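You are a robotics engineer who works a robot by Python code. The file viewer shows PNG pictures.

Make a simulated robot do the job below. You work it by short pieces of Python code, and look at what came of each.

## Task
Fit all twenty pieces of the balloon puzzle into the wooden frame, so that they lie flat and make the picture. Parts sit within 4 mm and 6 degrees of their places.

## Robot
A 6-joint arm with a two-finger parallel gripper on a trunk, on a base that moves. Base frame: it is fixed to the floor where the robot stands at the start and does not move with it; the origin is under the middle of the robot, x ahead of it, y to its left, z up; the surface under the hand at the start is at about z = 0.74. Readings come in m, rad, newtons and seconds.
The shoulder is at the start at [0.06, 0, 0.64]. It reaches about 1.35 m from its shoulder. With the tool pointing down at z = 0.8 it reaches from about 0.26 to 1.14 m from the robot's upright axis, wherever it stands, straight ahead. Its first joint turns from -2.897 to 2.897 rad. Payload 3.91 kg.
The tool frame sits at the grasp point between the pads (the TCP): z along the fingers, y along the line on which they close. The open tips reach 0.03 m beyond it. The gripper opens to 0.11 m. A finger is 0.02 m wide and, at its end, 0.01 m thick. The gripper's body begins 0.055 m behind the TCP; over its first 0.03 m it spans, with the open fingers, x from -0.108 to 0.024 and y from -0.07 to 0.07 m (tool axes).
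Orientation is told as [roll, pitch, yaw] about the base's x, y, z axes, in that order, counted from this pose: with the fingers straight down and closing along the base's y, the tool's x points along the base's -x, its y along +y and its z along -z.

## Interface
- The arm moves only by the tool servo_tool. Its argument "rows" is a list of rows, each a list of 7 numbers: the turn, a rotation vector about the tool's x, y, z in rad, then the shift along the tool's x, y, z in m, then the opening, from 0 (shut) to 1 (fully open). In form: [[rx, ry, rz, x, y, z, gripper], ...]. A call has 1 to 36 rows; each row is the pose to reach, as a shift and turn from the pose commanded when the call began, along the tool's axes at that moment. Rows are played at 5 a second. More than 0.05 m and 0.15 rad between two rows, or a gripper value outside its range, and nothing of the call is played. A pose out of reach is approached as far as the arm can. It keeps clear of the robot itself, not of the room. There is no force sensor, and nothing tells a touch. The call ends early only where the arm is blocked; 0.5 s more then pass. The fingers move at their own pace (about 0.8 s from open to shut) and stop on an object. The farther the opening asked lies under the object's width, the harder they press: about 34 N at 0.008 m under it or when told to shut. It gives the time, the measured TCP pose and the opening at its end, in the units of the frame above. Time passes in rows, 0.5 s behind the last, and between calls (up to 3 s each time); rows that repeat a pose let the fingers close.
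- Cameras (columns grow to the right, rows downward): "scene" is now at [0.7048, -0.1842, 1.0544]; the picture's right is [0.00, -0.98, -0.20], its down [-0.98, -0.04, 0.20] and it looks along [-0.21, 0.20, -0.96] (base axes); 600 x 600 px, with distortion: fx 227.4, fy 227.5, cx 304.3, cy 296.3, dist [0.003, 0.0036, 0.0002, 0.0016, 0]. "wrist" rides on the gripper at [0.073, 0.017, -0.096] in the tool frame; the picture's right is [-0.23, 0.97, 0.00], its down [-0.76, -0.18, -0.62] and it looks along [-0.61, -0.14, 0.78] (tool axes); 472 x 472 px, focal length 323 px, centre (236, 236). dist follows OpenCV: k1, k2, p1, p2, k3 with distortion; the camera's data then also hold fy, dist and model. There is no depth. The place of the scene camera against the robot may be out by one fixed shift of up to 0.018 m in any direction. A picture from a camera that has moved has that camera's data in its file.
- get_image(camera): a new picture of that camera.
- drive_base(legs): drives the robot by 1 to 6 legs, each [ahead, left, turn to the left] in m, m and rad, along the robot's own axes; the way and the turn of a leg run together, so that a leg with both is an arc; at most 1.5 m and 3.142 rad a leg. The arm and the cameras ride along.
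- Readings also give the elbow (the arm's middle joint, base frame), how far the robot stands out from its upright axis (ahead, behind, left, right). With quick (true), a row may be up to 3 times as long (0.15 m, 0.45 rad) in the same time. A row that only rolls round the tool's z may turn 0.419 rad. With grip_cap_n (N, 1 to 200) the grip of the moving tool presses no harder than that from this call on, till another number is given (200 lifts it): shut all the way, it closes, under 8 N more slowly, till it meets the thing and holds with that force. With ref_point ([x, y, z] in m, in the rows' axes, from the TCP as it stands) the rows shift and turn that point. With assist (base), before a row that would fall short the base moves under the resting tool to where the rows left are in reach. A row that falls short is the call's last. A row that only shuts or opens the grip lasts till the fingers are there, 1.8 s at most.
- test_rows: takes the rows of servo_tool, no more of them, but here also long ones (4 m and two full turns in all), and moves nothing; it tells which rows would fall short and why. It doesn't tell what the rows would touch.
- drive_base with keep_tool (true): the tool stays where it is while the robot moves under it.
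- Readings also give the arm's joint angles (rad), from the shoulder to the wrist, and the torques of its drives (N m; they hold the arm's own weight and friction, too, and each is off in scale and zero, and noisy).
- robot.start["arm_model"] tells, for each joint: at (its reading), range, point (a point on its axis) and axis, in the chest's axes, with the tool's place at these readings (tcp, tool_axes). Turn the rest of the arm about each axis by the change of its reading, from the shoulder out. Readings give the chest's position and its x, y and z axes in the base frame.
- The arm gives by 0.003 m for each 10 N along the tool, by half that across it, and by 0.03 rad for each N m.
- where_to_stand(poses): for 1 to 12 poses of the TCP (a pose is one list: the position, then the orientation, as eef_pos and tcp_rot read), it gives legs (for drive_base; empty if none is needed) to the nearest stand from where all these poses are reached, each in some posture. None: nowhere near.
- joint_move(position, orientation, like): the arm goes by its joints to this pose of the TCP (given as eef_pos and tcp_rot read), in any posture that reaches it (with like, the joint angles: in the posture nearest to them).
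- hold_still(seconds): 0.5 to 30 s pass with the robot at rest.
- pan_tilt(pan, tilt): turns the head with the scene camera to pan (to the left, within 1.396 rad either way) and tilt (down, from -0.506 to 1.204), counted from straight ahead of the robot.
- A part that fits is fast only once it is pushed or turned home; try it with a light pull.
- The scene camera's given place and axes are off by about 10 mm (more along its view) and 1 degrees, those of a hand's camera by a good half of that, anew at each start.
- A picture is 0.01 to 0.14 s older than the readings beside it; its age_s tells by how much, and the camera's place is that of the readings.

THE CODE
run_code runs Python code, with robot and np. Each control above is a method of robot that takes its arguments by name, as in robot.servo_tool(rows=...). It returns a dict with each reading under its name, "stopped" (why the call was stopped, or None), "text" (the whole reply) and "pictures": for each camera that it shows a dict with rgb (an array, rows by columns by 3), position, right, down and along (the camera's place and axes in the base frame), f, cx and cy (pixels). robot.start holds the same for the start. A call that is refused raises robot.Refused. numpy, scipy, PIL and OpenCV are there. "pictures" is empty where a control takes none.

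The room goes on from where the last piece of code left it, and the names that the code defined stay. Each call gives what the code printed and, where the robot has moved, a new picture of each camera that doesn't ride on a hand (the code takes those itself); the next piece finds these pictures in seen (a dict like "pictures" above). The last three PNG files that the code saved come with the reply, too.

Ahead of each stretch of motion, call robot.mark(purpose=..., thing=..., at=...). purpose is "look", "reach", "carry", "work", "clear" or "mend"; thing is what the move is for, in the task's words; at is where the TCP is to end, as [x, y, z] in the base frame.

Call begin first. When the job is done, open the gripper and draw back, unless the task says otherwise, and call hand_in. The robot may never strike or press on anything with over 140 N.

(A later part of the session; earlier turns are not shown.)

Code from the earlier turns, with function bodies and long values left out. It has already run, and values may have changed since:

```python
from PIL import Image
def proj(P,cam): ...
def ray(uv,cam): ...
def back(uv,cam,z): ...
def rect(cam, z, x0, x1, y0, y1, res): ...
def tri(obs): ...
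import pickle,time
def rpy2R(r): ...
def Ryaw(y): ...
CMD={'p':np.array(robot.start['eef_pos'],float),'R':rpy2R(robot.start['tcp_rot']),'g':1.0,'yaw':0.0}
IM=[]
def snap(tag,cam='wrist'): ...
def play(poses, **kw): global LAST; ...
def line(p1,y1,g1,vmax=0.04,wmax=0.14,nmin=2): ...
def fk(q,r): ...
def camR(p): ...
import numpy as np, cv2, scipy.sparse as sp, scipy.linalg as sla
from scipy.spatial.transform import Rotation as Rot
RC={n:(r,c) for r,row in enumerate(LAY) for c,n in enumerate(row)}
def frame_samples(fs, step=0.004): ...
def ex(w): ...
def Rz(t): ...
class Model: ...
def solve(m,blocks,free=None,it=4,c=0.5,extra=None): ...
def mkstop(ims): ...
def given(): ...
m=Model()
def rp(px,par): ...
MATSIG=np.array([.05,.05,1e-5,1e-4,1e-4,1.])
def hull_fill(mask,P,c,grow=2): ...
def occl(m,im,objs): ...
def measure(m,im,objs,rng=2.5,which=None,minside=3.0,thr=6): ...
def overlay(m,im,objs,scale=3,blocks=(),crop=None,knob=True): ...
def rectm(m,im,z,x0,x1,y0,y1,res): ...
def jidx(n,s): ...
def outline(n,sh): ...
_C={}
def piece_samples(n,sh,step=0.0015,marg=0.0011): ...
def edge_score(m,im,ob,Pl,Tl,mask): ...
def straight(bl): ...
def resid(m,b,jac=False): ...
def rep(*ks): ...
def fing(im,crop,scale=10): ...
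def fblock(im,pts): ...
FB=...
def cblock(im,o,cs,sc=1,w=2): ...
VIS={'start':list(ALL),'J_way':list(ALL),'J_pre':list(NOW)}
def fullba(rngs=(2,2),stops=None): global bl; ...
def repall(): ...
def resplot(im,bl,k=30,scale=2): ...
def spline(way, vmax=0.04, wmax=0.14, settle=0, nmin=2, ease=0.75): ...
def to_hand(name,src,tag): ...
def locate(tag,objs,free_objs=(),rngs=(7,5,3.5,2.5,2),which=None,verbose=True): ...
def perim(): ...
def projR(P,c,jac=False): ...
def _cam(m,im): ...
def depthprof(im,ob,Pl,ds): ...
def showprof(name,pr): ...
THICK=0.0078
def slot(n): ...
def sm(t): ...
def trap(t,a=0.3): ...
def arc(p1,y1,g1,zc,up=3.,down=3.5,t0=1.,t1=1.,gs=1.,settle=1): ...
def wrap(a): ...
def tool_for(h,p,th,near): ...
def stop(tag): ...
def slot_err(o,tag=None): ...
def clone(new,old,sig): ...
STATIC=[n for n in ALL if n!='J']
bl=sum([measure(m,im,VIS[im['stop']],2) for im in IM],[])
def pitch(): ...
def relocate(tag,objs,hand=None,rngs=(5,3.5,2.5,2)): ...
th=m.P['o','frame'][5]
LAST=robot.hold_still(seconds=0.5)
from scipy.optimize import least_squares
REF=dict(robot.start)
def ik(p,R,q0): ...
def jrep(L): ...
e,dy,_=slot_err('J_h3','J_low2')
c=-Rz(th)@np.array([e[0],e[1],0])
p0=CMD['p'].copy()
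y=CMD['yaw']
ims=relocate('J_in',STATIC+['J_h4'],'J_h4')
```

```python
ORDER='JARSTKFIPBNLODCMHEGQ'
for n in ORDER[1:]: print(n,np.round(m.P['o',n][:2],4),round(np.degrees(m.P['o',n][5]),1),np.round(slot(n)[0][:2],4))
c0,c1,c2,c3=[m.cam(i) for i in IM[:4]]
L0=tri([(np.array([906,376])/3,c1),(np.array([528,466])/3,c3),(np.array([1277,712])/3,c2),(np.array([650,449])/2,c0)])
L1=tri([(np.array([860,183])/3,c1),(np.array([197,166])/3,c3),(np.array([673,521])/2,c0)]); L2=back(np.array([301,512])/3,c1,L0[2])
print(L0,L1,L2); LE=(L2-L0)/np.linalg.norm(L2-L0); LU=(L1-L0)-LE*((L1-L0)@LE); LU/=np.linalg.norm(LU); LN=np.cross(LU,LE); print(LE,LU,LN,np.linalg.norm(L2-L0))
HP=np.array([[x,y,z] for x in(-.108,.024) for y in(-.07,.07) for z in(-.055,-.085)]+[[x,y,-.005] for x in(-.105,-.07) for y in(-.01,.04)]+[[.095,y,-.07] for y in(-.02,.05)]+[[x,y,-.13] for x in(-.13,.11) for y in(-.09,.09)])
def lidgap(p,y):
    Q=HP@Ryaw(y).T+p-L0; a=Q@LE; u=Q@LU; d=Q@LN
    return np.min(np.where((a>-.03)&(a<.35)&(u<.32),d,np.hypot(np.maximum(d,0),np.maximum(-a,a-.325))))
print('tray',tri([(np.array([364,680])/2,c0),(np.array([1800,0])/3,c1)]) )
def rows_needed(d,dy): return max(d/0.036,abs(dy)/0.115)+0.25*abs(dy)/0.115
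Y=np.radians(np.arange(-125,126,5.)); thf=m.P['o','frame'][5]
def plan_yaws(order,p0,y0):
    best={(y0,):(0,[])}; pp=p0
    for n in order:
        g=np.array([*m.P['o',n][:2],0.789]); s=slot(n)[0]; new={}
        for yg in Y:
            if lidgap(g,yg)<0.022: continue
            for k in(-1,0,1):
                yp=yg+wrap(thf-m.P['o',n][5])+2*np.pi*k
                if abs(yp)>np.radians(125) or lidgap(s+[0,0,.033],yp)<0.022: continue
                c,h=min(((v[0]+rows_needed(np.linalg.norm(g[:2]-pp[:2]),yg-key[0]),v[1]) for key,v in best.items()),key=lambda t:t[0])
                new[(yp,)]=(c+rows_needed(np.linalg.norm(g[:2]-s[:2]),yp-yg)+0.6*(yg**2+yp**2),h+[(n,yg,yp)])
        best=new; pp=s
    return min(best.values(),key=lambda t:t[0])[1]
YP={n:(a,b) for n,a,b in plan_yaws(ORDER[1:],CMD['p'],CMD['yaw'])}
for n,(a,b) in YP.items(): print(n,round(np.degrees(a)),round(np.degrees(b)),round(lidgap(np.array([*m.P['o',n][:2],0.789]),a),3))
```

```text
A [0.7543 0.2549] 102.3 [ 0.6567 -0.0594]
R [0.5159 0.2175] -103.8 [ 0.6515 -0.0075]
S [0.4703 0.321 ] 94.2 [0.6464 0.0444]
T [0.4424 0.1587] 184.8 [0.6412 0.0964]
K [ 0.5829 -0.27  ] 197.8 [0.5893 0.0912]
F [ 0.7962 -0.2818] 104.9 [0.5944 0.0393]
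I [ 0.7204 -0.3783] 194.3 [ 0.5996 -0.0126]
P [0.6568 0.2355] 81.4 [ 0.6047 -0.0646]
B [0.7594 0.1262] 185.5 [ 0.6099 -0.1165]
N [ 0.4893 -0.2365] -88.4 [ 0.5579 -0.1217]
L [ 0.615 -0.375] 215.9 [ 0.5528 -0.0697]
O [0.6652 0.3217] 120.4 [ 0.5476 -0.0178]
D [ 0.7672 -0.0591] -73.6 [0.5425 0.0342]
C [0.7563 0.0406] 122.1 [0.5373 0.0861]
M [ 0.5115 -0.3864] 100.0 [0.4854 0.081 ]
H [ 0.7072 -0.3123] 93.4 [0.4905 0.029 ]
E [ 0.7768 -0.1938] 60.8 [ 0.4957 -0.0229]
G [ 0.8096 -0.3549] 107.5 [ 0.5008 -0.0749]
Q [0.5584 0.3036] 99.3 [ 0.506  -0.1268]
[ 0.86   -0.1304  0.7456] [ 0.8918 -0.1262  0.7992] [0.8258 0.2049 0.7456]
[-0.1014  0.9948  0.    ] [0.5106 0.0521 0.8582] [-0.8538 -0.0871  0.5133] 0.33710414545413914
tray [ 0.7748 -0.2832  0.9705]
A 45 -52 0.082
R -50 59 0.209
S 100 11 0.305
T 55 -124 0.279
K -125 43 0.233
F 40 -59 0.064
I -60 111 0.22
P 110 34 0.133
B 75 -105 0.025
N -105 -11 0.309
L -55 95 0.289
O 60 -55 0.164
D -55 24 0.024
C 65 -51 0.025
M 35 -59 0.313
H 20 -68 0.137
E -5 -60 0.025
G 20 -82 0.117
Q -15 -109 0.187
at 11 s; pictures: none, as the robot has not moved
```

```python
OFF=np.array([-2.4,2.1,1.7])*1e-3
OFFS=[]
NAME=dict(J='top right corner (cloud)',A='top row, 4th (sky, balloon edge)',R='top row, 3rd (balloon top)',S='top row, 2nd (sun rays, balloon edge)',T='top left corner (sun)',K='2nd row, 1st (cloud, sun rays)',F='2nd row, 2nd (balloon left side)',I='2nd row, 3rd (balloon middle)',P='2nd row, 4th (balloon right side)',B='2nd row, 5th (rainbow top)',N='3rd row, 5th (tree top)',L='3rd row, 4th (rainbow foot)',O='3rd row, 3rd (basket)',D='3rd row, 2nd (sky, roof tip)',C='3rd row, 1st (roof)',M='bottom left corner (house)',H='bottom row, 2nd (flowers)',E='bottom row, 3rd (meadow)',G='bottom row, 4th (pond, duck)',Q='bottom right corner (tree trunk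)')
def thing(n): return 'puzzle piece: '+NAME[n]
CUR={n:n for n in ORDER[1:]}   # piece -> present static model object
m.add('zfr',[m.P['o','frame'][2]],0.001)
FRSIG=np.array([.0006,.0006,5e-5,1e-3,1e-3,.015])
def statics(): return list(CUR.values())+['frame']
def to_frame(n,h,tag):
    p,R,_=m.pose(h,tag); o=n+'_f'; m.obj[o]=dict(n=n,shape='sh',lev='zfr'); m.add(('o',o),[p[0],p[1],0,0,0,np.arctan2(R[1,0],R[0,0])],FRSIG); CUR[n]=o
def checkpath(P):
    g=min(lidgap(p+OFF,y) for p,y,_ in P); assert g>0.015,g; return g
def health(tag,b):
    out=[]
    for o in VIS[tag]:
        L=[resid(m,x) for x in b if x['o']==o]
        if L:
            r=np.concatenate(L)
            if len(r)>=15: out.append('%s:%d/%.2f'%(o,len(r),np.median(abs(r))*1.48))
    print('   ',' '.join(out))
def look(tag,hand=None,free=(),rngs=(7,5,3.5,2.5,2)):
    ims=stop(tag); VIS[tag]=statics()+([hand] if hand else [])
    if free or hand: locate(tag,VIS[tag],[],rngs=rngs[:3],which=[o for o in VIS[tag] if o!=hand],verbose=False)
    b=locate(tag,VIS[tag],list(free)+([hand] if hand else []),rngs=rngs[1:] if (free or hand) else rngs); health(tag,b)
    OFFS.append((tag,CMD['p'].copy(),CMD['yaw'],m.tool(tag)[0]-CMD['p'])); return ims
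def show(ims,sc=(2,1.6)):
    A=overlay(m,ims[0],VIS[ims[0]['stop']],2,knob=False); B=overlay(m,ims[1],VIS[ims[1]['stop']],2,knob=False)
    Image.fromarray(np.hstack([A[:760],cv2.resize(B,(760,760),interpolation=cv2.INTER_AREA)])).save('v_%s.png'%ims[0]['stop'])
GOPEN=0.27
def reach(n,first=()):
    g=np.array([*m.P['o',CUR[n]][:2],m.P['zmat'][0]+0.0328]); y=YP[n][0]
    robot.mark(purpose='reach',thing=thing(n),at=g.tolist())
    P=arc(g+[0,0,.019]-OFF,y,GOPEN,0.832,down=3,settle=0); checkpath(P); play(P)
    clone(n+'_p',CUR[n],np.array([.002,.002,1e-5,1e-4,1e-4,.05])); old=CUR[n]; CUR[n]=n+'_p'
    ims=look(n+'_pre',free=[n+'_p']); d=m.P['o',n+'_p']-m.P['o',old]; print('   piece vs map mm/mrad',np.round(d[[0,1,5]]*1e3,1)); return ims
def release(n,h,tag,dxy=(0,0),dz=0):
    to_frame(n,h,tag); m.P['o',n+'_f'][:2]+=dxy; m.P0['o',n+'_f'][:2]+=dxy
    p=CMD['p']+[*dxy,dz]; y=CMD['yaw']
    if np.abs(p-CMD['p']).max()>1e-5: play([(p,y,0)])
    robot.mark(purpose='clear',thing=thing(n),at=(p+OFF).tolist()); play([(p,y,0.22)])
release('J','J_h4','J_in',dxy=Rz(th)[:2,:2]@[-.0005,0],dz=-.0008)
ims=look('J_rel',free=['J_f'],rngs=(4,3,2.5,2,2)); print(slot_err('J_f')); show(ims)
ims=reach('A'); show(ims)
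```

```text
t 11.2 pos [0.6622, -0.1116, 0.7948] rot [0.002, -0.003, 0.12] open 0.0107 err mm [-2.6  2.2  2. ] stopped None
t 11.7 pos [0.6625, -0.1118, 0.7929] rot [0.006, 0.001, 0.121] open 0.0247 err mm [-2.3  2.   0.1] stopped None
J_rel fit (458, 0.3436308955517543) tool-cmd mm [-2.61  2.34  0.59] mrad [ 6.3 -1.2  1.3] vs reading [-0.3 -0.2 -0.3  0.8 -1.8  0.4]
    F:22/0.25 D:126/0.37 C:26/0.32 J_f:164/0.19 frame:120/0.96
(array([ 0.0001, -0.0001,  0.0001]), np.float64(-0.0015656122897094171), array([-0.0001, -0.0004,  1.    ]))
t 15.8 pos [0.7556, 0.2539, 0.8083] rot [-0.001, 0.004, 0.782] open 0.0295 err mm [-1.1  1.1  1.3] stopped None
A_pre fit (618, 0.3252827715642977) tool-cmd mm [-2.22  2.06  1.72] mrad [-1.7 -0.3 -2.7] vs reading [-0.8  0.9 -0.6  0.5 -2.  -0.1]
    A_p:251/0.27 P:67/0.67 O:229/0.30 Q:64/0.40
   piece vs map mm/mrad [-0.4  0.2 -7.2]
at 16 s; pictures: scene, v_J_rel.png, v_A_pre.png
```

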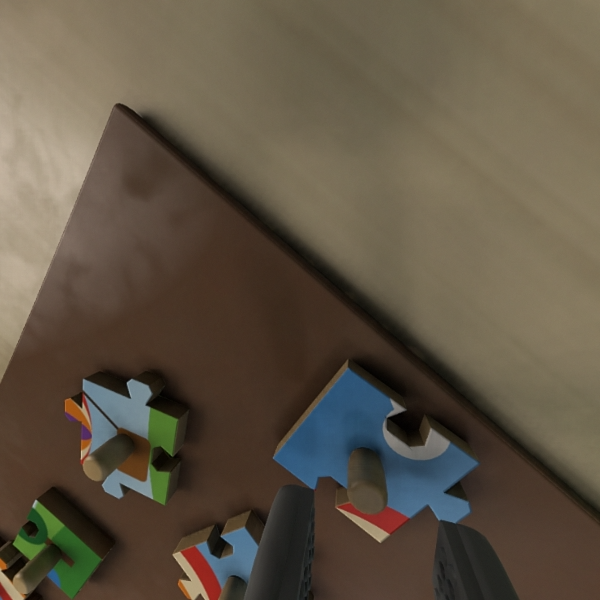

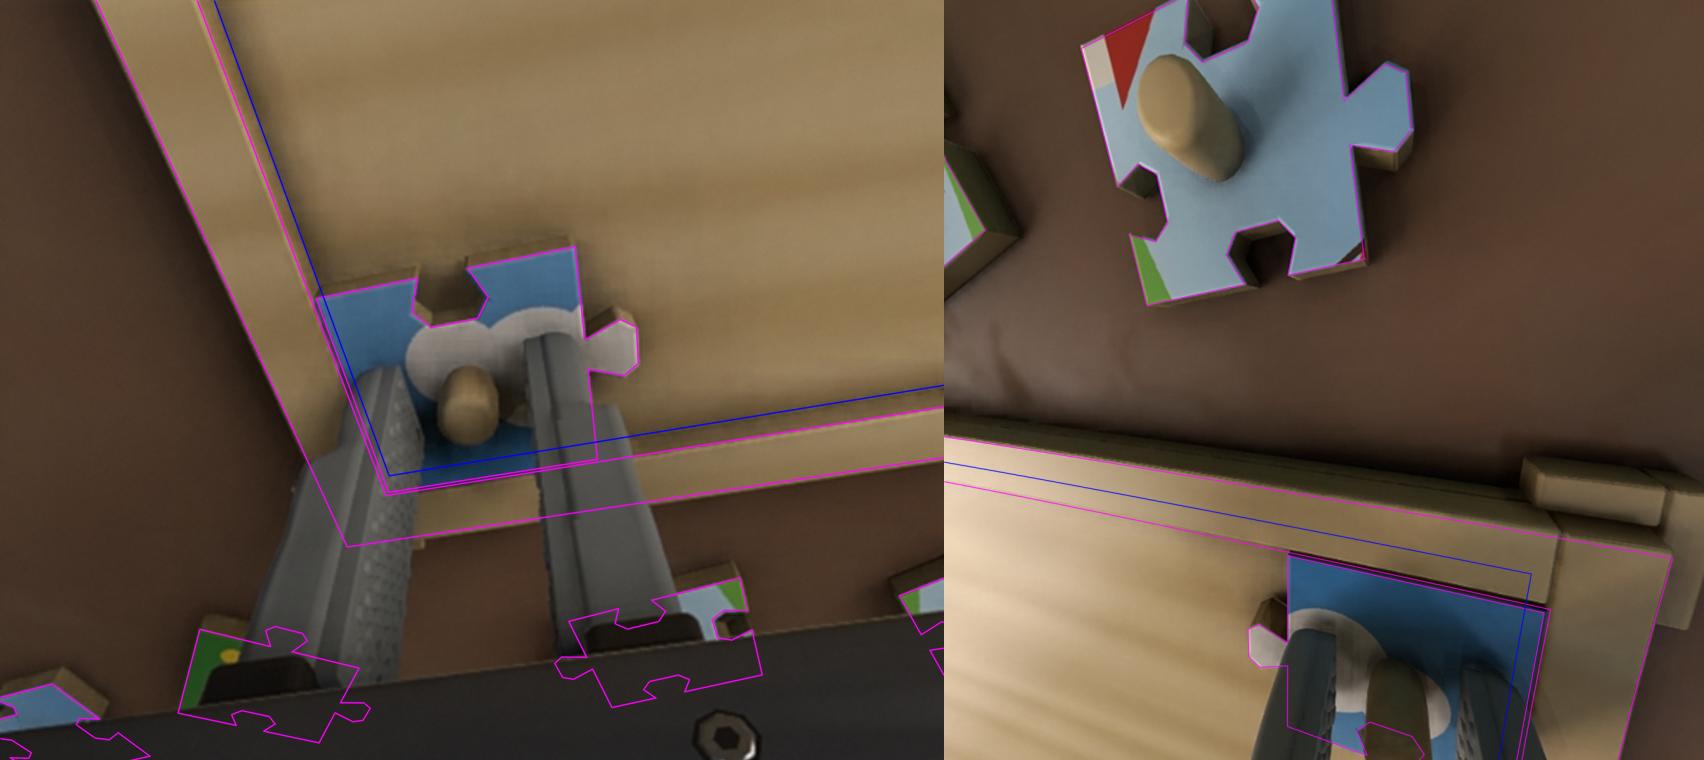

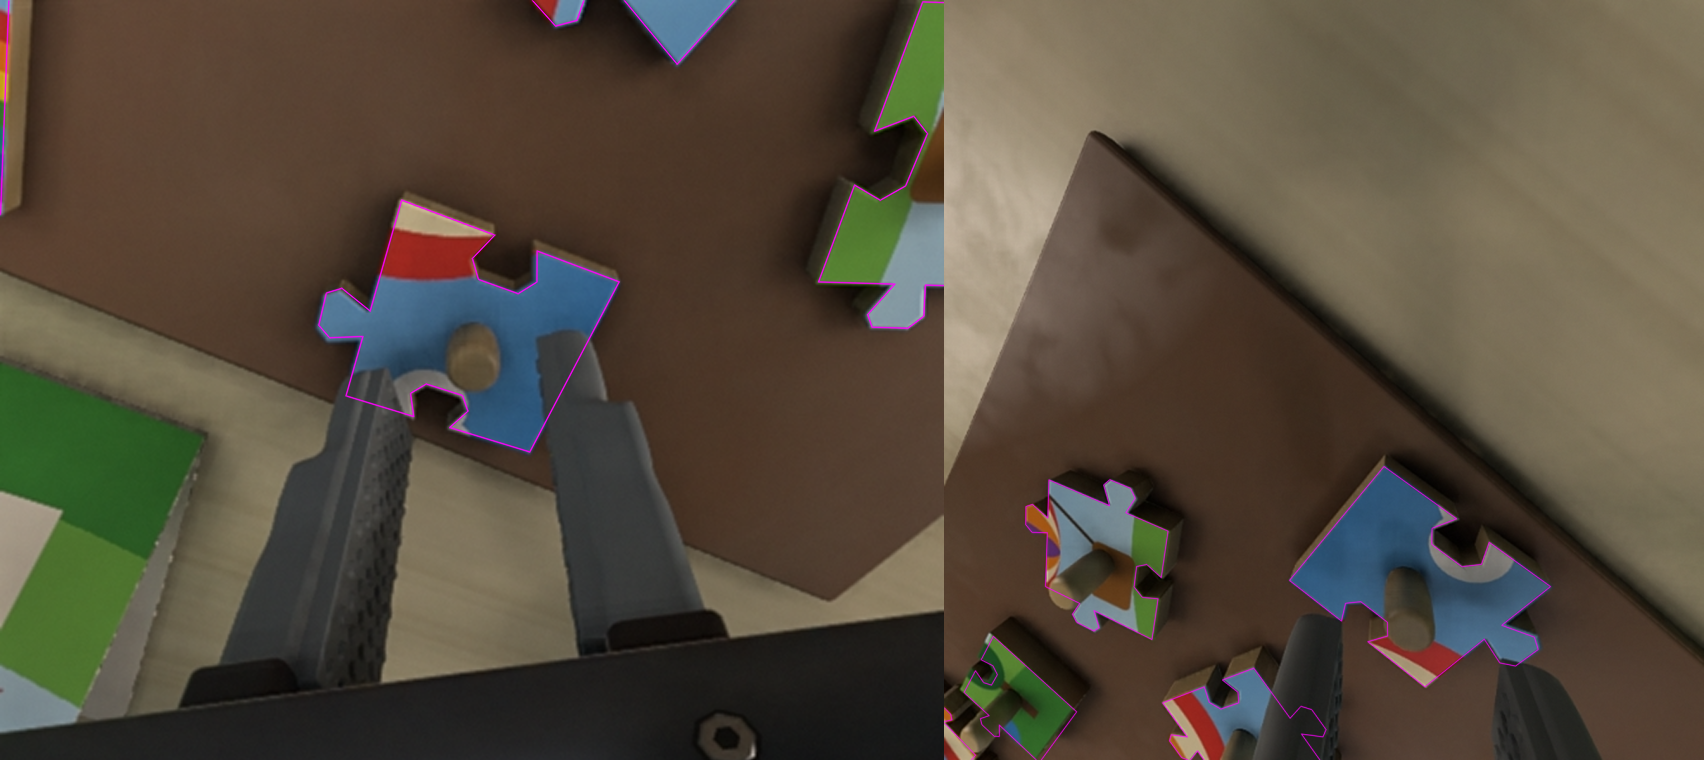

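```python
def merge(n):
    o=n+'_p'; old=m.obj[o].get('old',n); d=m.P['o',o]-m.P['o',old]
    if np.abs(d[:2]).max()<0.002 and abs(d[5])<0.04:
        CUR[n]=old
        for t in VIS: VIS[t]=[old if x==o else x for x in VIS[t]]
    else:
        print('   !!! piece has moved'); m.SIG['o',o]=MATSIG
BL={}
def remeasure(tag,rng=2):
    BL[tag]=sum([measure(m,im,VIS[tag],rng) for im in IM if im.get('stop')==tag],[])
    for b in BL[tag]:
        if b['o']=='frame': b['w']=b['w']*np.minimum(1,(1500/b['dn'])**2)
def ba(tags=None,it=2):
    global bl
    t0=time.time()
    for t in (tags or VIS): remeasure(t)
    for t in VIS:
        if t not in BL: remeasure(t)
    bl=sum([BL[t] for t in VIS],[]); q=solve(m,bl+FB,it=it,c=0.4); print('   BA',q,'%.1fs'%(time.time()-t0))
def grip(n):
    tag=n+'_pre'; off=0.5*OFF+0.5*(m.tool(tag)[0]-CMD['p']); off[2]=1.2e-3
    g=np.array([*m.P['o',CUR[n]][:2],m.P['zmat'][0]+0.0328])-off; y=CMD['yaw']; p0=CMD['p']
    assert np.linalg.norm((g-p0)[:2])<0.005
    P=[(np.r_[g[:2],p0[2]+(g[2]-p0[2])*s],y,o) for s,o in((.4,GOPEN),(.85,.24),(1,.2))]+[(g,y,0)]
    r=play(P); assert 0.008<r['opening']<0.014, r['opening']
    src=CUR.pop(n); tag=n+'_grip'
    ims=stop(tag); VIS[tag]=statics()
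    locate(tag,VIS[tag]+[src],[],rngs=(7,5,3.5),which=VIS[tag],verbose=False)
    to_hand(n+'_h',src,tag); VIS[tag]=statics()+[n+'_h']
    b=locate(tag,VIS[tag],[n+'_h'],rngs=(6,4,3,2.5,2)); health(tag,b); OFFS.append((tag,CMD['p'].copy(),CMD['yaw'],m.tool(tag)[0]-CMD['p']))
    print('   in hand',np.round(m.P['o',n+'_h']*1e3,2)); return ims
merge('A'); ba(); ba(); repall(); print(slot_err('J_f'))
ims=grip('A'); show(ims)
```

```text
BA (10057, 0.1633066139967213) 2.2s
   BA (10058, 0.16017578331162216) 2.1s
sh [25.448 25.434  3.446  6.582  4.261  7.369 10.48   4.971  7.767  4.745  6.471 10.493]  sd [0.035 0.039 0.036 0.034 0.071 0.069 0.026 0.034 0.031 0.054 0.053 0.023]
zmat [756.902]  sd [0.258]
fs [104.562 130.771  15.141   7.8  ]  sd [0.154 0.187 0.048 5.   ]
fg [   9.573   29.915    0.782 1000.   ]  sd [0.13  0.229 0.108 0.001]
('o', 'frame') [573.933 -15.134 761.716  -0.001  -0.012  97.965]  sd [0.253 0.26  0.257 0.099 0.1   1.225]
('cam', 'wrist') [-2.886  0.785  6.536  6.432  0.554 -2.197]  sd [0.181 0.145 0.28  0.58  1.101 1.22 ]
('cam', 'scene') [  2.251 -13.609 -14.743 -11.031 -14.236  -3.271]  sd [0.209 0.176 0.219 0.532 0.589 1.177]
('K', 'wrist') [ 0.    -0.48   0.188  0.     0.     0.     0.    -0.   ]  sd [0.001 0.312 0.429 0.    0.    0.    0.    0.   ]
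('K', 'scene') [ 0.001 -0.672 -0.171  0.    -0.     0.    -0.    -0.   ]  sd [0.001 0.209 0.271 0.    0.    0.    0.    0.   ]
('eb', 'wrist') [0.56]  sd [0.061]
('eb', 'scene') [0.088]  sd [0.05]
(array([-0.0002, -0.    ,  0.0002]), np.float64(-0.0014491124409583556), array([ 0.0004, -0.0004,  1.    ]))
t 17.2 pos [0.7528, 0.2536, 0.7911] rot [-0.001, -0.002, 0.783] open 0.011 err mm [-3.7  0.8  2.6] stopped None
A_grip fit (428, 0.22585757336999018) tool-cmd mm [-2.14  1.01  2.28] mrad [ 1.8 -3.2 -2.6] vs reading [ 1.2 -0.1 -0.6  0.6  0.  -0.5]
    P:28/0.23 O:200/0.19 Q:16/0.03 A_h:184/0.30
   in hand [  0.46   0.19 -33.24   3.69  -6.12 991.57]
at 17 s; pictures: scene, v_A_grip.png
```

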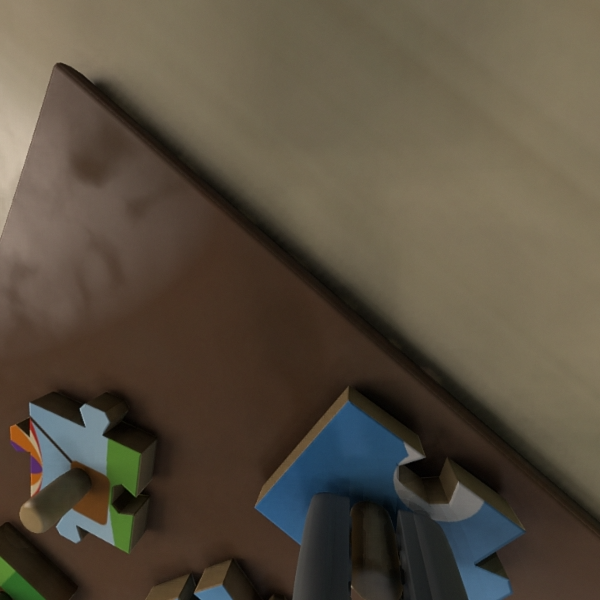

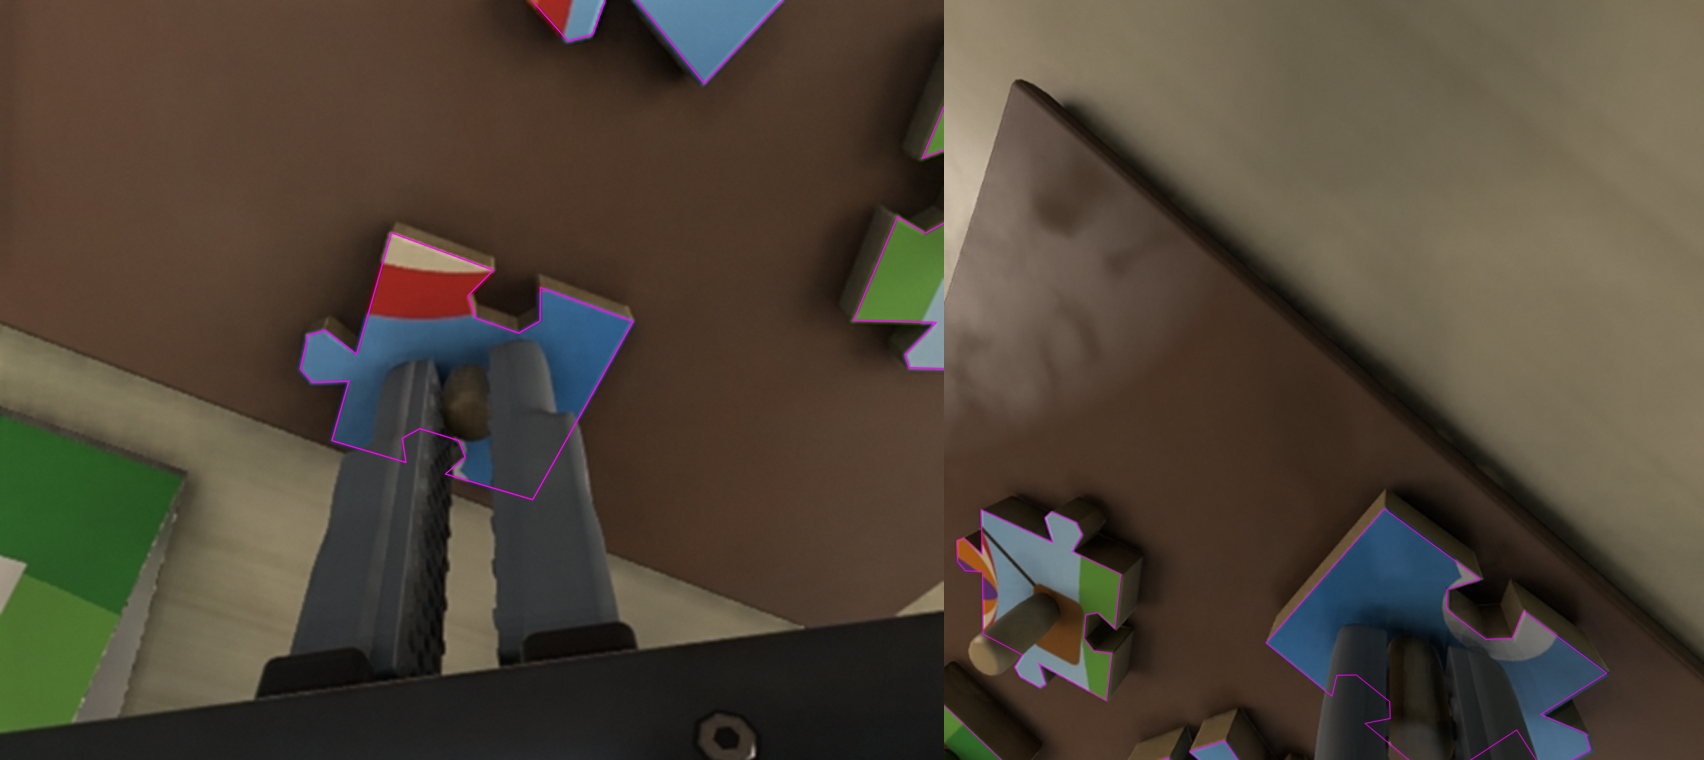

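```python
HAND={}
HSIG2=np.array([.0004,.0003,.0004,.01,.01,.01])
def fmt(o,tag=None):
    e,dy,nz=slot_err(o,tag); return '   %s vs slot: x %.2f y %.2f z %.2f mm, yaw %.1f, tilt %.1f %.1f mrad'%(o,*(e*1e3),dy*1e3,*(nz[:2]*1e3))
def hlook(n,tag,rngs=(7,5,3.5,2.5,2),free=()):
    h=tag+'_h'; clone(h,HAND[n][0],HSIG2); ims=look(tag,hand=h,rngs=rngs,free=free); HAND[n]=(h,tag); print(fmt(h,tag)); return ims
AIM={}
def aim(n):
    s,th=slot(n); return s+Rz(th)@np.array([*AIM.get(n,(0,0,0))[:2],0]),th+AIM.get(n,(0,0,0))[2]
def carry(n,hov=0.0025):
    HAND[n]=(n+'_h',n+'_grip'); s,th=aim(n)
    tp,y=tool_for(n+'_h',s+[0,0,THICK+hov],th,YP[n][1])
    robot.mark(purpose='carry',thing=thing(n),at=(tp-[0,0,THICK+hov]).tolist())
    P=arc(tp-OFF,y,0.0,0.832); checkpath(P)
    if len(P)>36: P=P[:36]
    r=play(P); assert 0.008<r['opening']<0.014
    return hlook(n,n+'_hov')
ims=carry('A'); show(ims); jrep([ims[0]])
```

```text
t 22.0 pos [0.6559, -0.06, 0.8039] rot [0.002, 0.001, -0.89] open 0.011 err mm [-3.   1.3  0.3] stopped None
A_hov fit (1002, 0.2780642283425922) tool-cmd mm [-2.28  1.62  0.59] mrad [ 0.3 -2.1  2.7] vs reading [ 0.1  0.6  0.2 -1.2  0.1 -0.4]
    K:33/0.37 B:81/0.30 D:319/0.21 C:141/0.23 J_f:121/0.23 frame:133/1.04 A_hov_h:174/0.31
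   A_hov_h vs slot: x -0.30 y -0.28 z 9.13 mm, yaw 3.3, tilt -2.9 -5.1 mrad
A_hov    qcmd [0.104  0.0872 1.9761 0.0001 1.0783 0.7896] read-cmd [ -5.  -10.2   6.9   1.9  -1.3  -0.6] vis-cmd [-2.1 -4.9  4.7  0.6 -1.8 -0.8]
at 22 s; pictures: scene, v_A_hov.png
```

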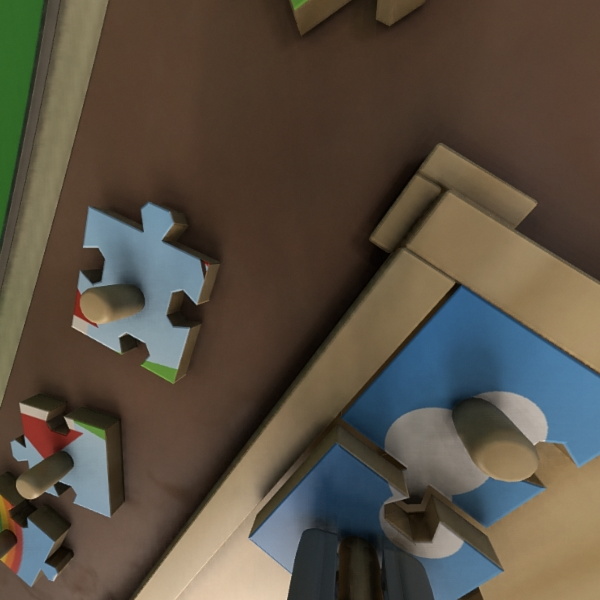

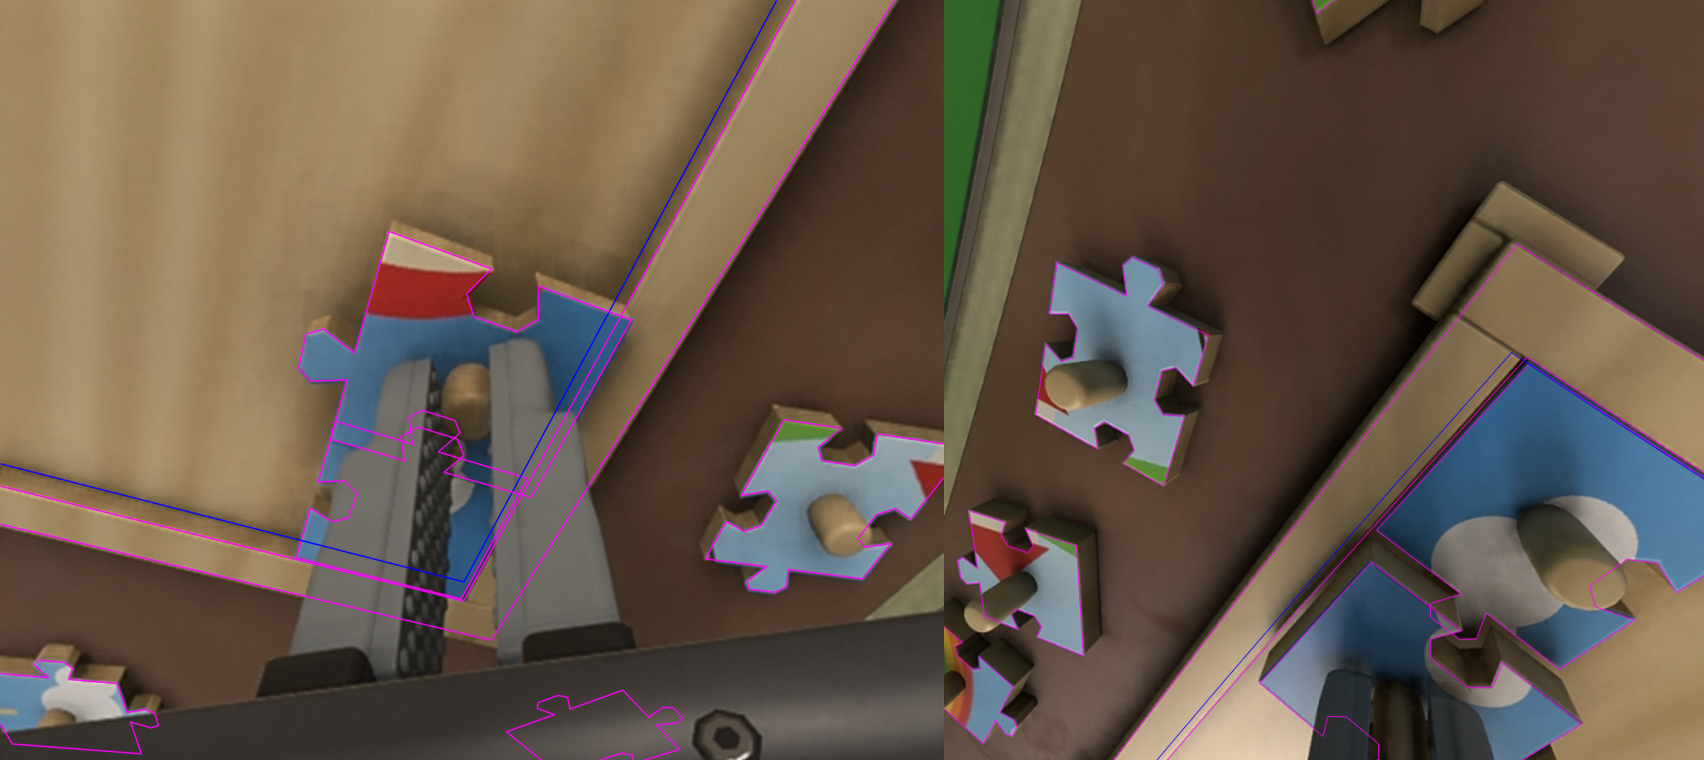

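```python
def poly(o,tag=None,d=(0,0,0)):
    p,R,_=m.pose(o,tag); V=outline(m.obj[o]['n'],m.P['sh']); fp,fR,_=m.pose('frame')
    W=(np.c_[V,np.full(len(V),-THICK if m.obj[o].get('hand') else 0)]@(Rz(d[2])@R).T+p-fp)@fR
    return (W[:,:2]+d[:2])*1e3
def pdist(A,B):
    a=A.astype(np.float32).reshape(-1,1,2); b=B.astype(np.float32).reshape(-1,1,2)
    return min(min(-cv2.pointPolygonTest(b,(float(x),float(y)),True) for x,y in A),min(-cv2.pointPolygonTest(a,(float(x),float(y)),True) for x,y in B))
def gaps(o,tag=None,d=(0,0,0)):
    n=m.obj[o]['n']; A=poly(o,tag,np.array(d)); r,c=RC[n]; G={}
    hx,hy=m.P['fs'][:2]*1e3-0.2
    if r==0: G['far']=hx-A[:,0].max()
    if r==3: G['near']=hx+A[:,0].min()
    if c==0: G['left']=hy-A[:,1].max()
    if c==4: G['right']=hy+A[:,1].min()
    for k,v in CUR.items():
        if k!=n and '_f' in v and abs(RC[k][0]-r)+abs(RC[k][1]-c)==1: G[k]=pdist(A,poly(v))
    return {k:round(float(v),2) for k,v in G.items()}
def insert(n,gain=0.6,zend=0.0003):
    h,tag=HAND[n]; p,R,_=m.pose(h,tag); s,th=aim(n); e=p-s; dy=wrap(np.arctan2(R[1,0],R[0,0])-th)
    p0=CMD['p'].copy(); y=CMD['yaw']-0.7*dy; c=-gain*np.r_[e[:2],0]; dz=e[2]-zend
    play([(p0+c+[0,0,-dz*f],y,0) for f in(.12,.4,.8,1)])
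    return hlook(n,n+'_in%d'%len(OFFS),rngs=(5,3.5,2.5,2,2))
ba(['A_grip','A_hov']); print(fmt(*HAND['A']),fmt('J_f'),gaps(*HAND['A']))
ims=insert('A'); show(ims); jrep([ims[0]]); print(gaps(*HAND['A']),LAST['joint torques'])
```

```text
BA (11485, 0.1648331632553802) 1.1s
   A_hov_h vs slot: x -0.34 y -0.25 z 9.12 mm, yaw 2.9, tilt -1.6 -6.3 mrad    J_f vs slot: x -0.27 y -0.02 z 0.18 mm, yaw -0.8, tilt 0.7 -0.4 mrad {'far': 0.86, 'J': 0.96}
t 23.6 pos [0.6575, -0.0597, 0.7955] rot [-0.003, 0.001, -0.892] open 0.011 err mm [-1.6  1.4  0.8] stopped None
A_in4 fit (844, 0.3722056047433503) tool-cmd mm [-1.81  2.48  1.14] mrad [-0.9  1.9  1.4] vs reading [-0.3  0.6  0.1 -0.8  0.8 -1.6]
    K:25/0.47 B:29/0.10 D:310/0.44 C:105/0.27 J_f:74/0.51 frame:127/0.85 A_in4_h:174/0.28
   A_in4_h vs slot: x 0.48 y 0.67 z 0.92 mm, yaw 1.7, tilt -4.4 2.7 mrad
A_in4    qcmd [0.1037 0.0936 1.9859 0.0001 1.062  0.7919] read-cmd [-4.7 -7.6  4.1 -0.1  4.   0.1] vis-cmd [-4.2 -3.5  1.9 -1.3  3.4  3.4]
{'far': 0.05, 'J': -0.12} [1.17, -26.09, 0.01, -19.93, -0.32, -0.09, -0.19]
at 24 s; pictures: scene, v_A_in4.png
```

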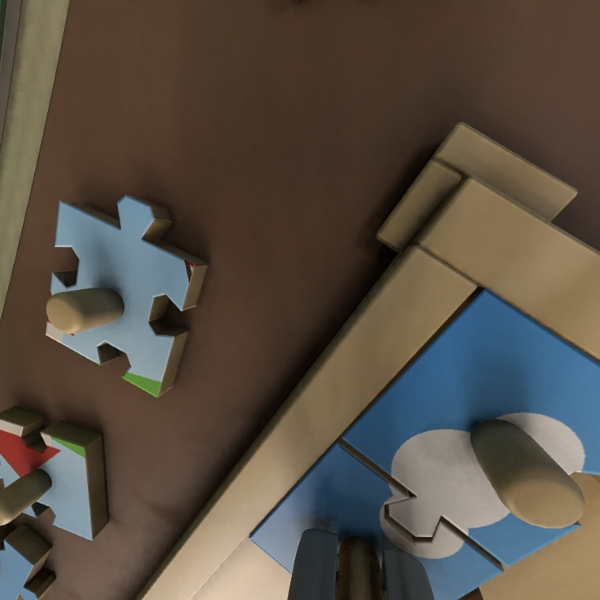

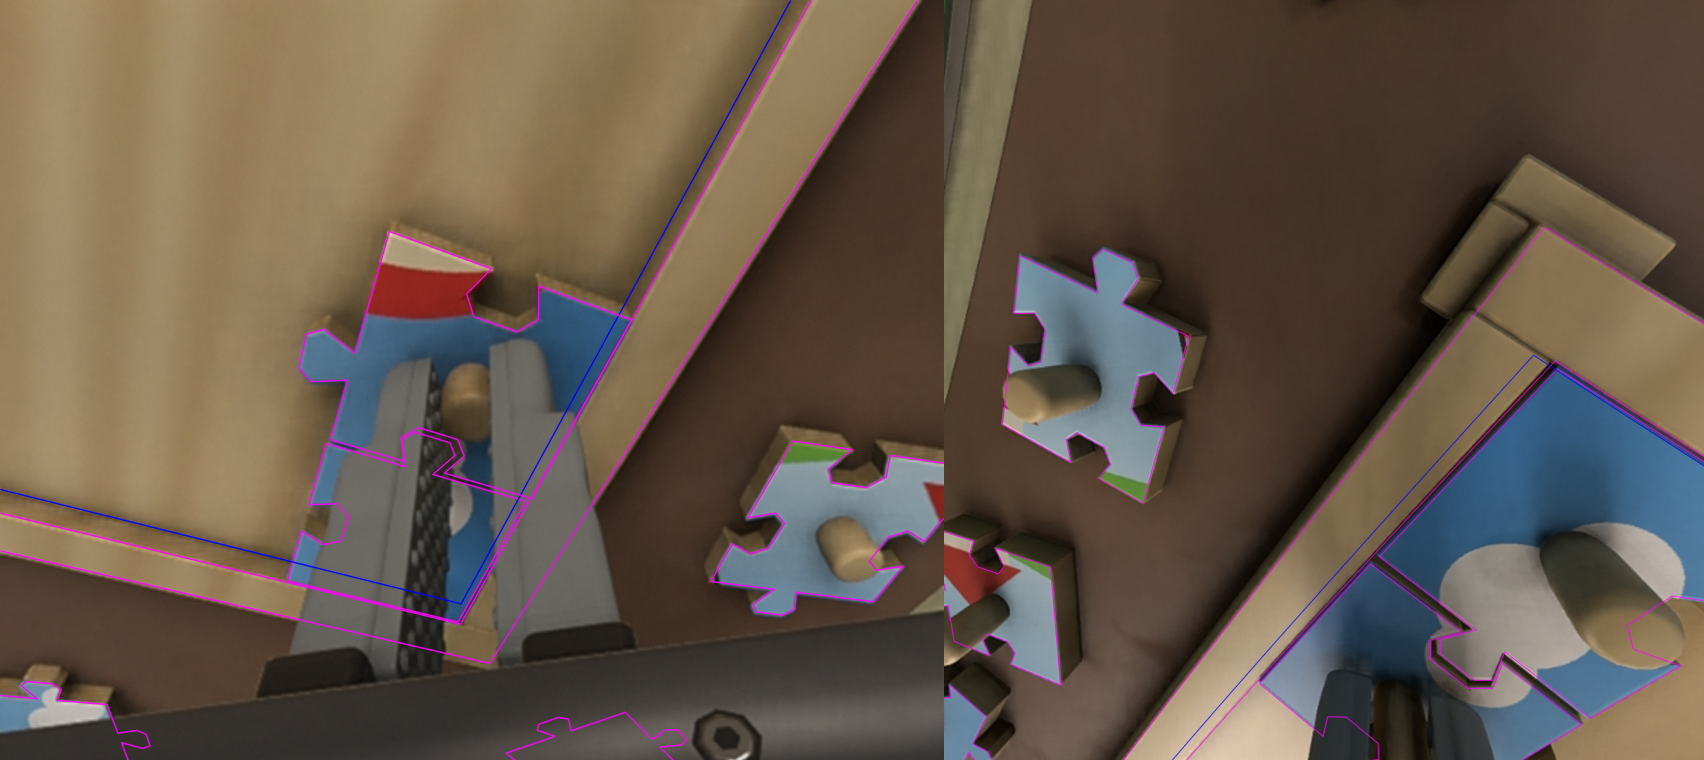

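```python
def release(n,gain=0.8,zend=0.0001,check=True):
    h,tag=HAND[n]; p,R,_=m.pose(h,tag); s,th=aim(n); e=p-s; e[2]=p[2]-m.P['zfr'][0]
    assert abs(e[2])<0.0022 and np.linalg.norm(e[:2])<0.002,e
    c=-gain*e[:2] if np.linalg.norm(e[:2])>0.0003 else np.zeros(2)
    to_frame(n,h,tag); m.P['o',n+'_f'][:2]+=c; m.P0['o',n+'_f'][:2]+=c
    p=CMD['p']+[*c,-max(0,e[2]-zend-0.0003)]; y=CMD['yaw']
    robot.mark(purpose='clear',thing=thing(n),at=(p+OFF).tolist()); play([(p,y,0),(p,y,0.22)])
    ims=look(n+'_rel',free=[n+'_f'],rngs=(4,3,2.5,2,2)); print(fmt(n+'_f'),gaps(n+'_f')); return ims
ims=release('A'); show(ims)
ims=reach('R'); show(ims); merge('R'); ba(['A_rel','R_pre']); print(fmt('A_f'),fmt('J_f'),gaps('A_f'))
```

```text
t 24.2 pos [0.6574, -0.0603, 0.7952] rot [-0.003, 0.003, -0.892] open 0.0245 err mm [-1.4  1.4  0.8] stopped None
A_rel fit (935, 0.4197381607311789) tool-cmd mm [-2.18  2.08  2.09] mrad [0.5 1.1 1.3] vs reading [-0.4  0.3  0.2 -0.7 -1.1 -1.5]
    K:25/0.34 B:36/0.13 D:270/0.47 C:104/0.35 J_f:170/0.48 A_f:178/0.32 frame:152/0.65
   A_f vs slot: x 0.18 y -0.11 z 0.28 mm, yaw 5.0, tilt -0.4 0.1 mrad {'far': 0.3, 'J': 0.42}
t 27.9 pos [0.5168, 0.2167, 0.8101] rot [0.002, 0.0, -0.875] open 0.0296 err mm [-1.8  1.8  3. ] stopped None
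R_pre fit (949, 0.43621007422905855) tool-cmd mm [-1.58  2.09  2.44] mrad [ 0.9 -1.5  0. ] vs reading [ 0.2 -0.1 -0.2 -0.3  0.9  2.2]
    R_p:229/0.30 T:103/0.55 P:238/0.40 O:88/0.21 Q:186/1.29 frame:105/0.92
   piece vs map mm/mrad [-0.  -0.5  4. ]
   BA (14215, 0.18235666985334) 1.4s
   A_f vs slot: x 0.17 y -0.11 z 0.28 mm, yaw 4.9, tilt 0.0 -0.2 mrad    J_f vs slot: x -0.22 y -0.04 z 0.22 mm, yaw -2.0, tilt 0.9 -0.2 mrad {'far': 0.29, 'J': 0.51}
at 28 s; pictures: scene, v_A_rel.png, v_R_pre.png
```

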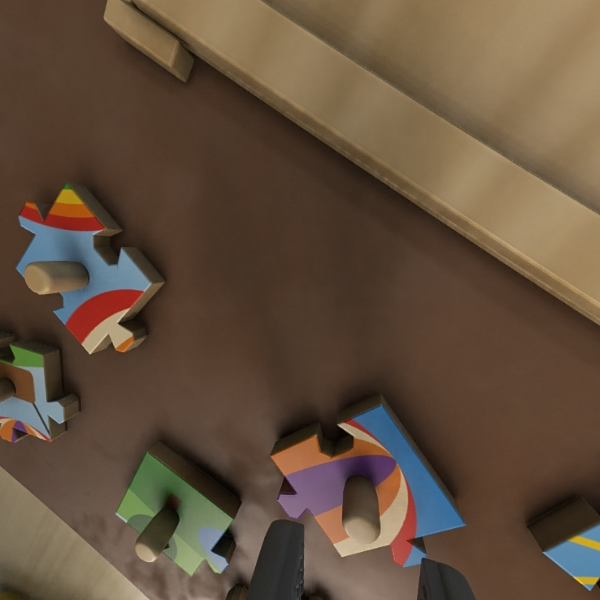

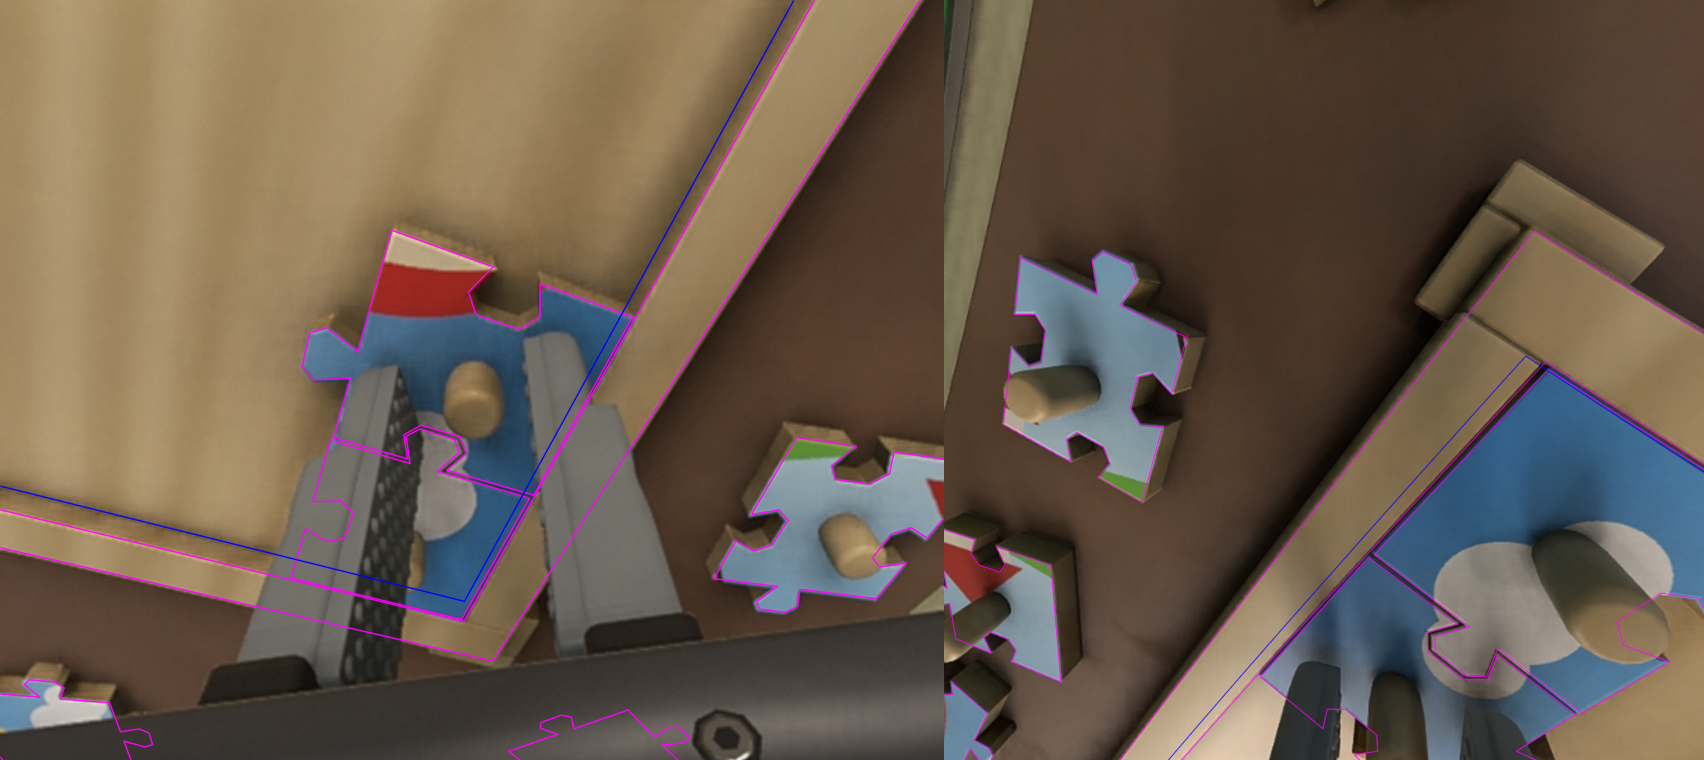

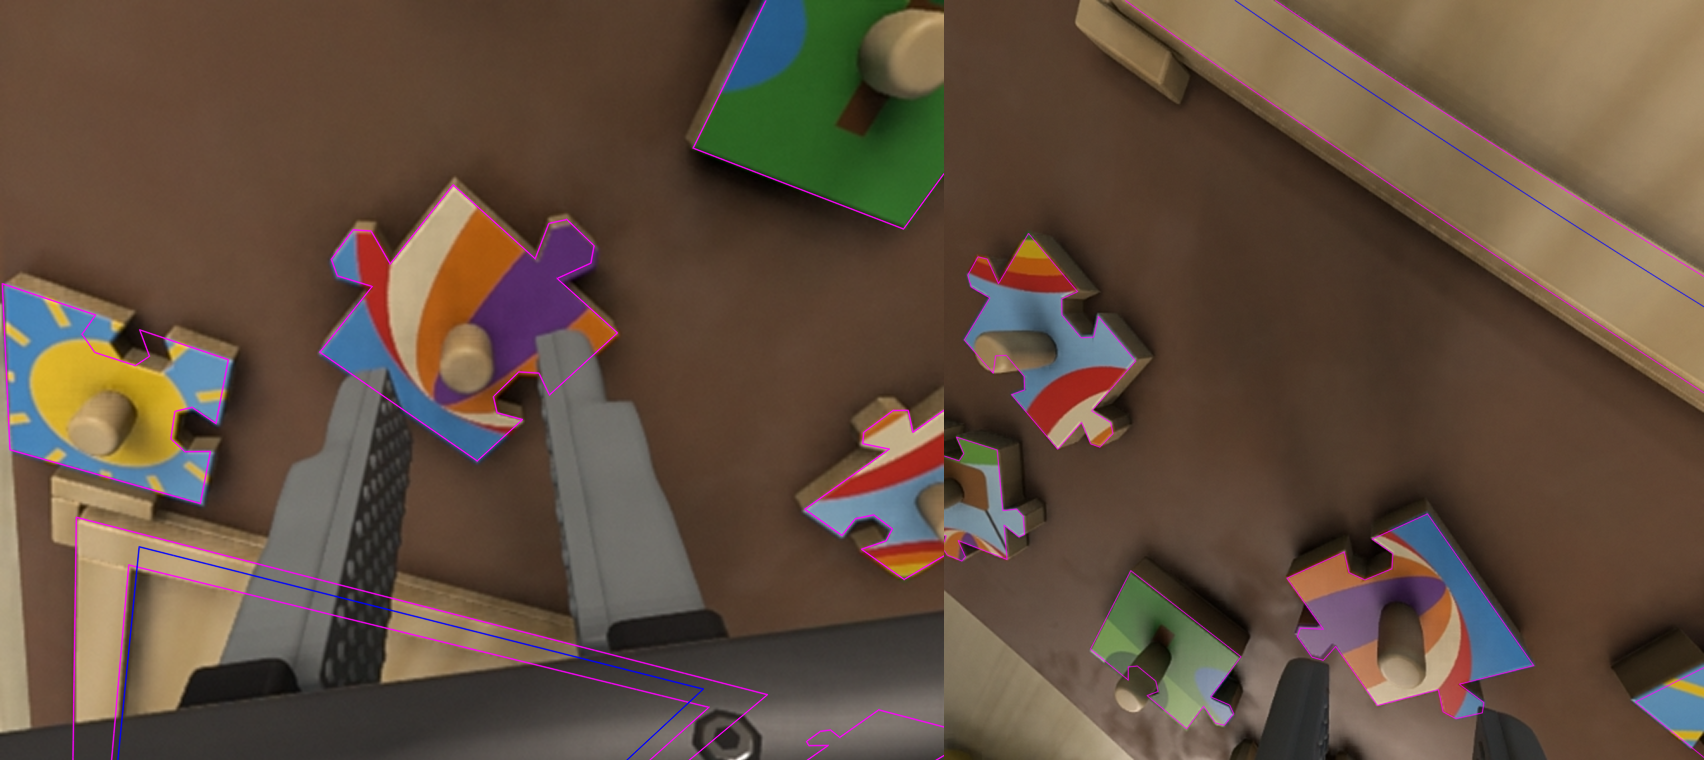

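```python
m.P['sh'][12]=m.P0['sh'][12]=-0.005; _C.clear()
ICSIG=np.array([.00015]*3+[.0005]*3)
for t in VIS: m.SIG['ic',t]=ICSIG
ba(); ba(); print(np.round(m.P['sh'][12:]*1e3,2)); print(np.round(m.SD['sh'][12:]*1e3,2)); repall()
for t in('A_hov','A_in4','A_rel','R_pre'): health(t,BL[t]); print(np.round(m.P['ic',t]*1e3,2))
ims=grip('R'); ims=carry('R'); ba(['R_grip','R_hov']); print(fmt(*HAND['R']),fmt('A_f'),gaps(*HAND['R'])); show(ims); jrep([ims[0]])
```

```text
BA (14118, 0.17587448686637) 3.5s
   BA (14126, 0.17835798988536183) 3.1s
[-4.82  2.58 -0.   -2.46 -4.95  2.45  4.95 -0.09  4.94  4.99 -5.07  0.02 -0.06 -0.04 -0.14  4.99  0.   -2.55  2.5  -5.01  0.02 -2.53 -2.38 -5.    2.42  5.02
 -2.64 -4.98  0.   -5.03 -0.04]
[0.13 0.11 0.06 0.03 0.04 0.07 0.1  0.11 0.03 0.03 0.07 0.23 0.17 0.06 0.07 0.14 0.1  0.05 0.12 0.05 0.04 0.06 0.03 0.1  0.1  0.27 0.06 0.03 0.05 0.1  0.25]
sh [25.425 25.398  3.44   6.573  4.263  7.375 10.483  4.982  7.76   4.692  6.48  10.485]  sd [0.025 0.029 0.031 0.031 0.066 0.061 0.02  0.028 0.025 0.046 0.044 0.018]
zmat [756.892]  sd [0.211]
fs [104.473 130.691  15.246   7.8  ]  sd [0.116 0.121 0.038 5.   ]
fg [   9.646   29.877    0.73  1000.   ]  sd [0.137 0.214 0.108 0.001]
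('o', 'frame') [573.845 -15.331 761.69   -0.016  -0.006  99.419]  sd [0.174 0.178 0.211 0.097 0.099 0.905]
('cam', 'wrist') [-2.818  0.671  6.5    6.362  1.209 -3.389]  sd [0.163 0.123 0.239 0.509 0.966 0.917]
('cam', 'scene') [  2.298 -13.386 -14.713 -10.627 -14.063  -4.743]  sd [0.162 0.139 0.186 0.456 0.481 0.881]
('K', 'wrist') [ 0.001 -0.632  0.112  0.     0.     0.     0.    -0.   ]  sd [0.001 0.275 0.385 0.    0.    0.    0.    0.   ]
('K', 'scene') [ 0.002 -0.344  0.024  0.    -0.     0.    -0.    -0.   ]  sd [0.001 0.189 0.227 0.    0.    0.    0.    0.   ]
('eb', 'wrist') [0.604]  sd [0.051]
('eb', 'scene') [0.096]  sd [0.042]
    K:35/0.16 B:83/0.10 D:307/0.15 C:139/0.21 J_f:120/0.36 frame:130/0.66 A_hov_h:173/0.26
[ 0.07  0.1   0.07  0.11  0.15 -0.1 ]
    K:24/0.36 B:29/0.09 D:293/0.16 C:100/0.13 J_f:72/0.40 frame:126/0.58 A_in4_h:172/0.21
[-0.08 -0.04 -0.05  0.45  0.01  0.43]
    K:26/0.40 B:36/0.06 D:256/0.23 C:102/0.16 J_f:172/0.33 A_f:178/0.20 frame:152/0.67
[-0.13 -0.06 -0.01  0.21 -0.3   0.25]
    R:236/0.17 T:111/0.12 P:236/0.19 O:90/0.20 Q:185/0.52 frame:108/0.43
[-0.12 -0.01  0.09  0.34 -0.05  0.05]
t 29.3 pos [0.5153, 0.2161, 0.7903] rot [0.0, 0.0, -0.875] open 0.0107 err mm [-2.8  1.6  1.8] stopped None
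R_grip fit (608, 0.3085499769435443) tool-cmd mm [-2.2   2.13  1.85] mrad [-1.1 -0.9 -2.8] vs reading [ 0.5  0.  -0.3  0.1 -0.1 -0.2]
    T:102/0.11 P:145/0.31 Q:126/0.36 frame:59/0.71 R_h:176/0.33
   in hand [  -0.77    0.03  -33.36   -7.55   -6.29 -937.57]
t 33.5 pos [0.6514, -0.0074, 0.8058] rot [-0.003, 0.004, 1.035] open 0.0107 err mm [-3.2  1.6  2.1] stopped None
R_hov fit (651, 0.3932297344796771) tool-cmd mm [-2.64  0.99  2.47] mrad [-1.3 -0.1 -5.9] vs reading [ 0.  -0.5  0.3  1.1  0.4 -2.1]
    D:64/0.33 J_f:50/0.56 A_f:121/0.39 frame:208/0.61 R_hov_h:195/0.27
   R_hov_h vs slot: x -0.40 y -0.56 z 11.51 mm, yaw -6.0, tilt -9.2 4.0 mrad
   BA (15381, 0.1849790981990901) 1.3s
   R_hov_h vs slot: x -0.46 y -0.52 z 11.37 mm, yaw -5.0, tilt -7.5 6.7 mrad    A_f vs slot: x 0.15 y -0.13 z 0.27 mm, yaw 3.7, tilt 0.4 -0.0 mrad {'far': 0.86, 'A': 0.37}
R_hov    qcmd [ 0.0171  0.0751  1.9902  0.0001  1.0762 -1.0542] read-cmd [ -5.1 -10.1   4.8  -2.1   2.8   9.2] vis-cmd [-2.6 -6.4  2.6 -2.5  3.5  8.1]
at 34 s; pictures: scene, v_R_hov.png
```

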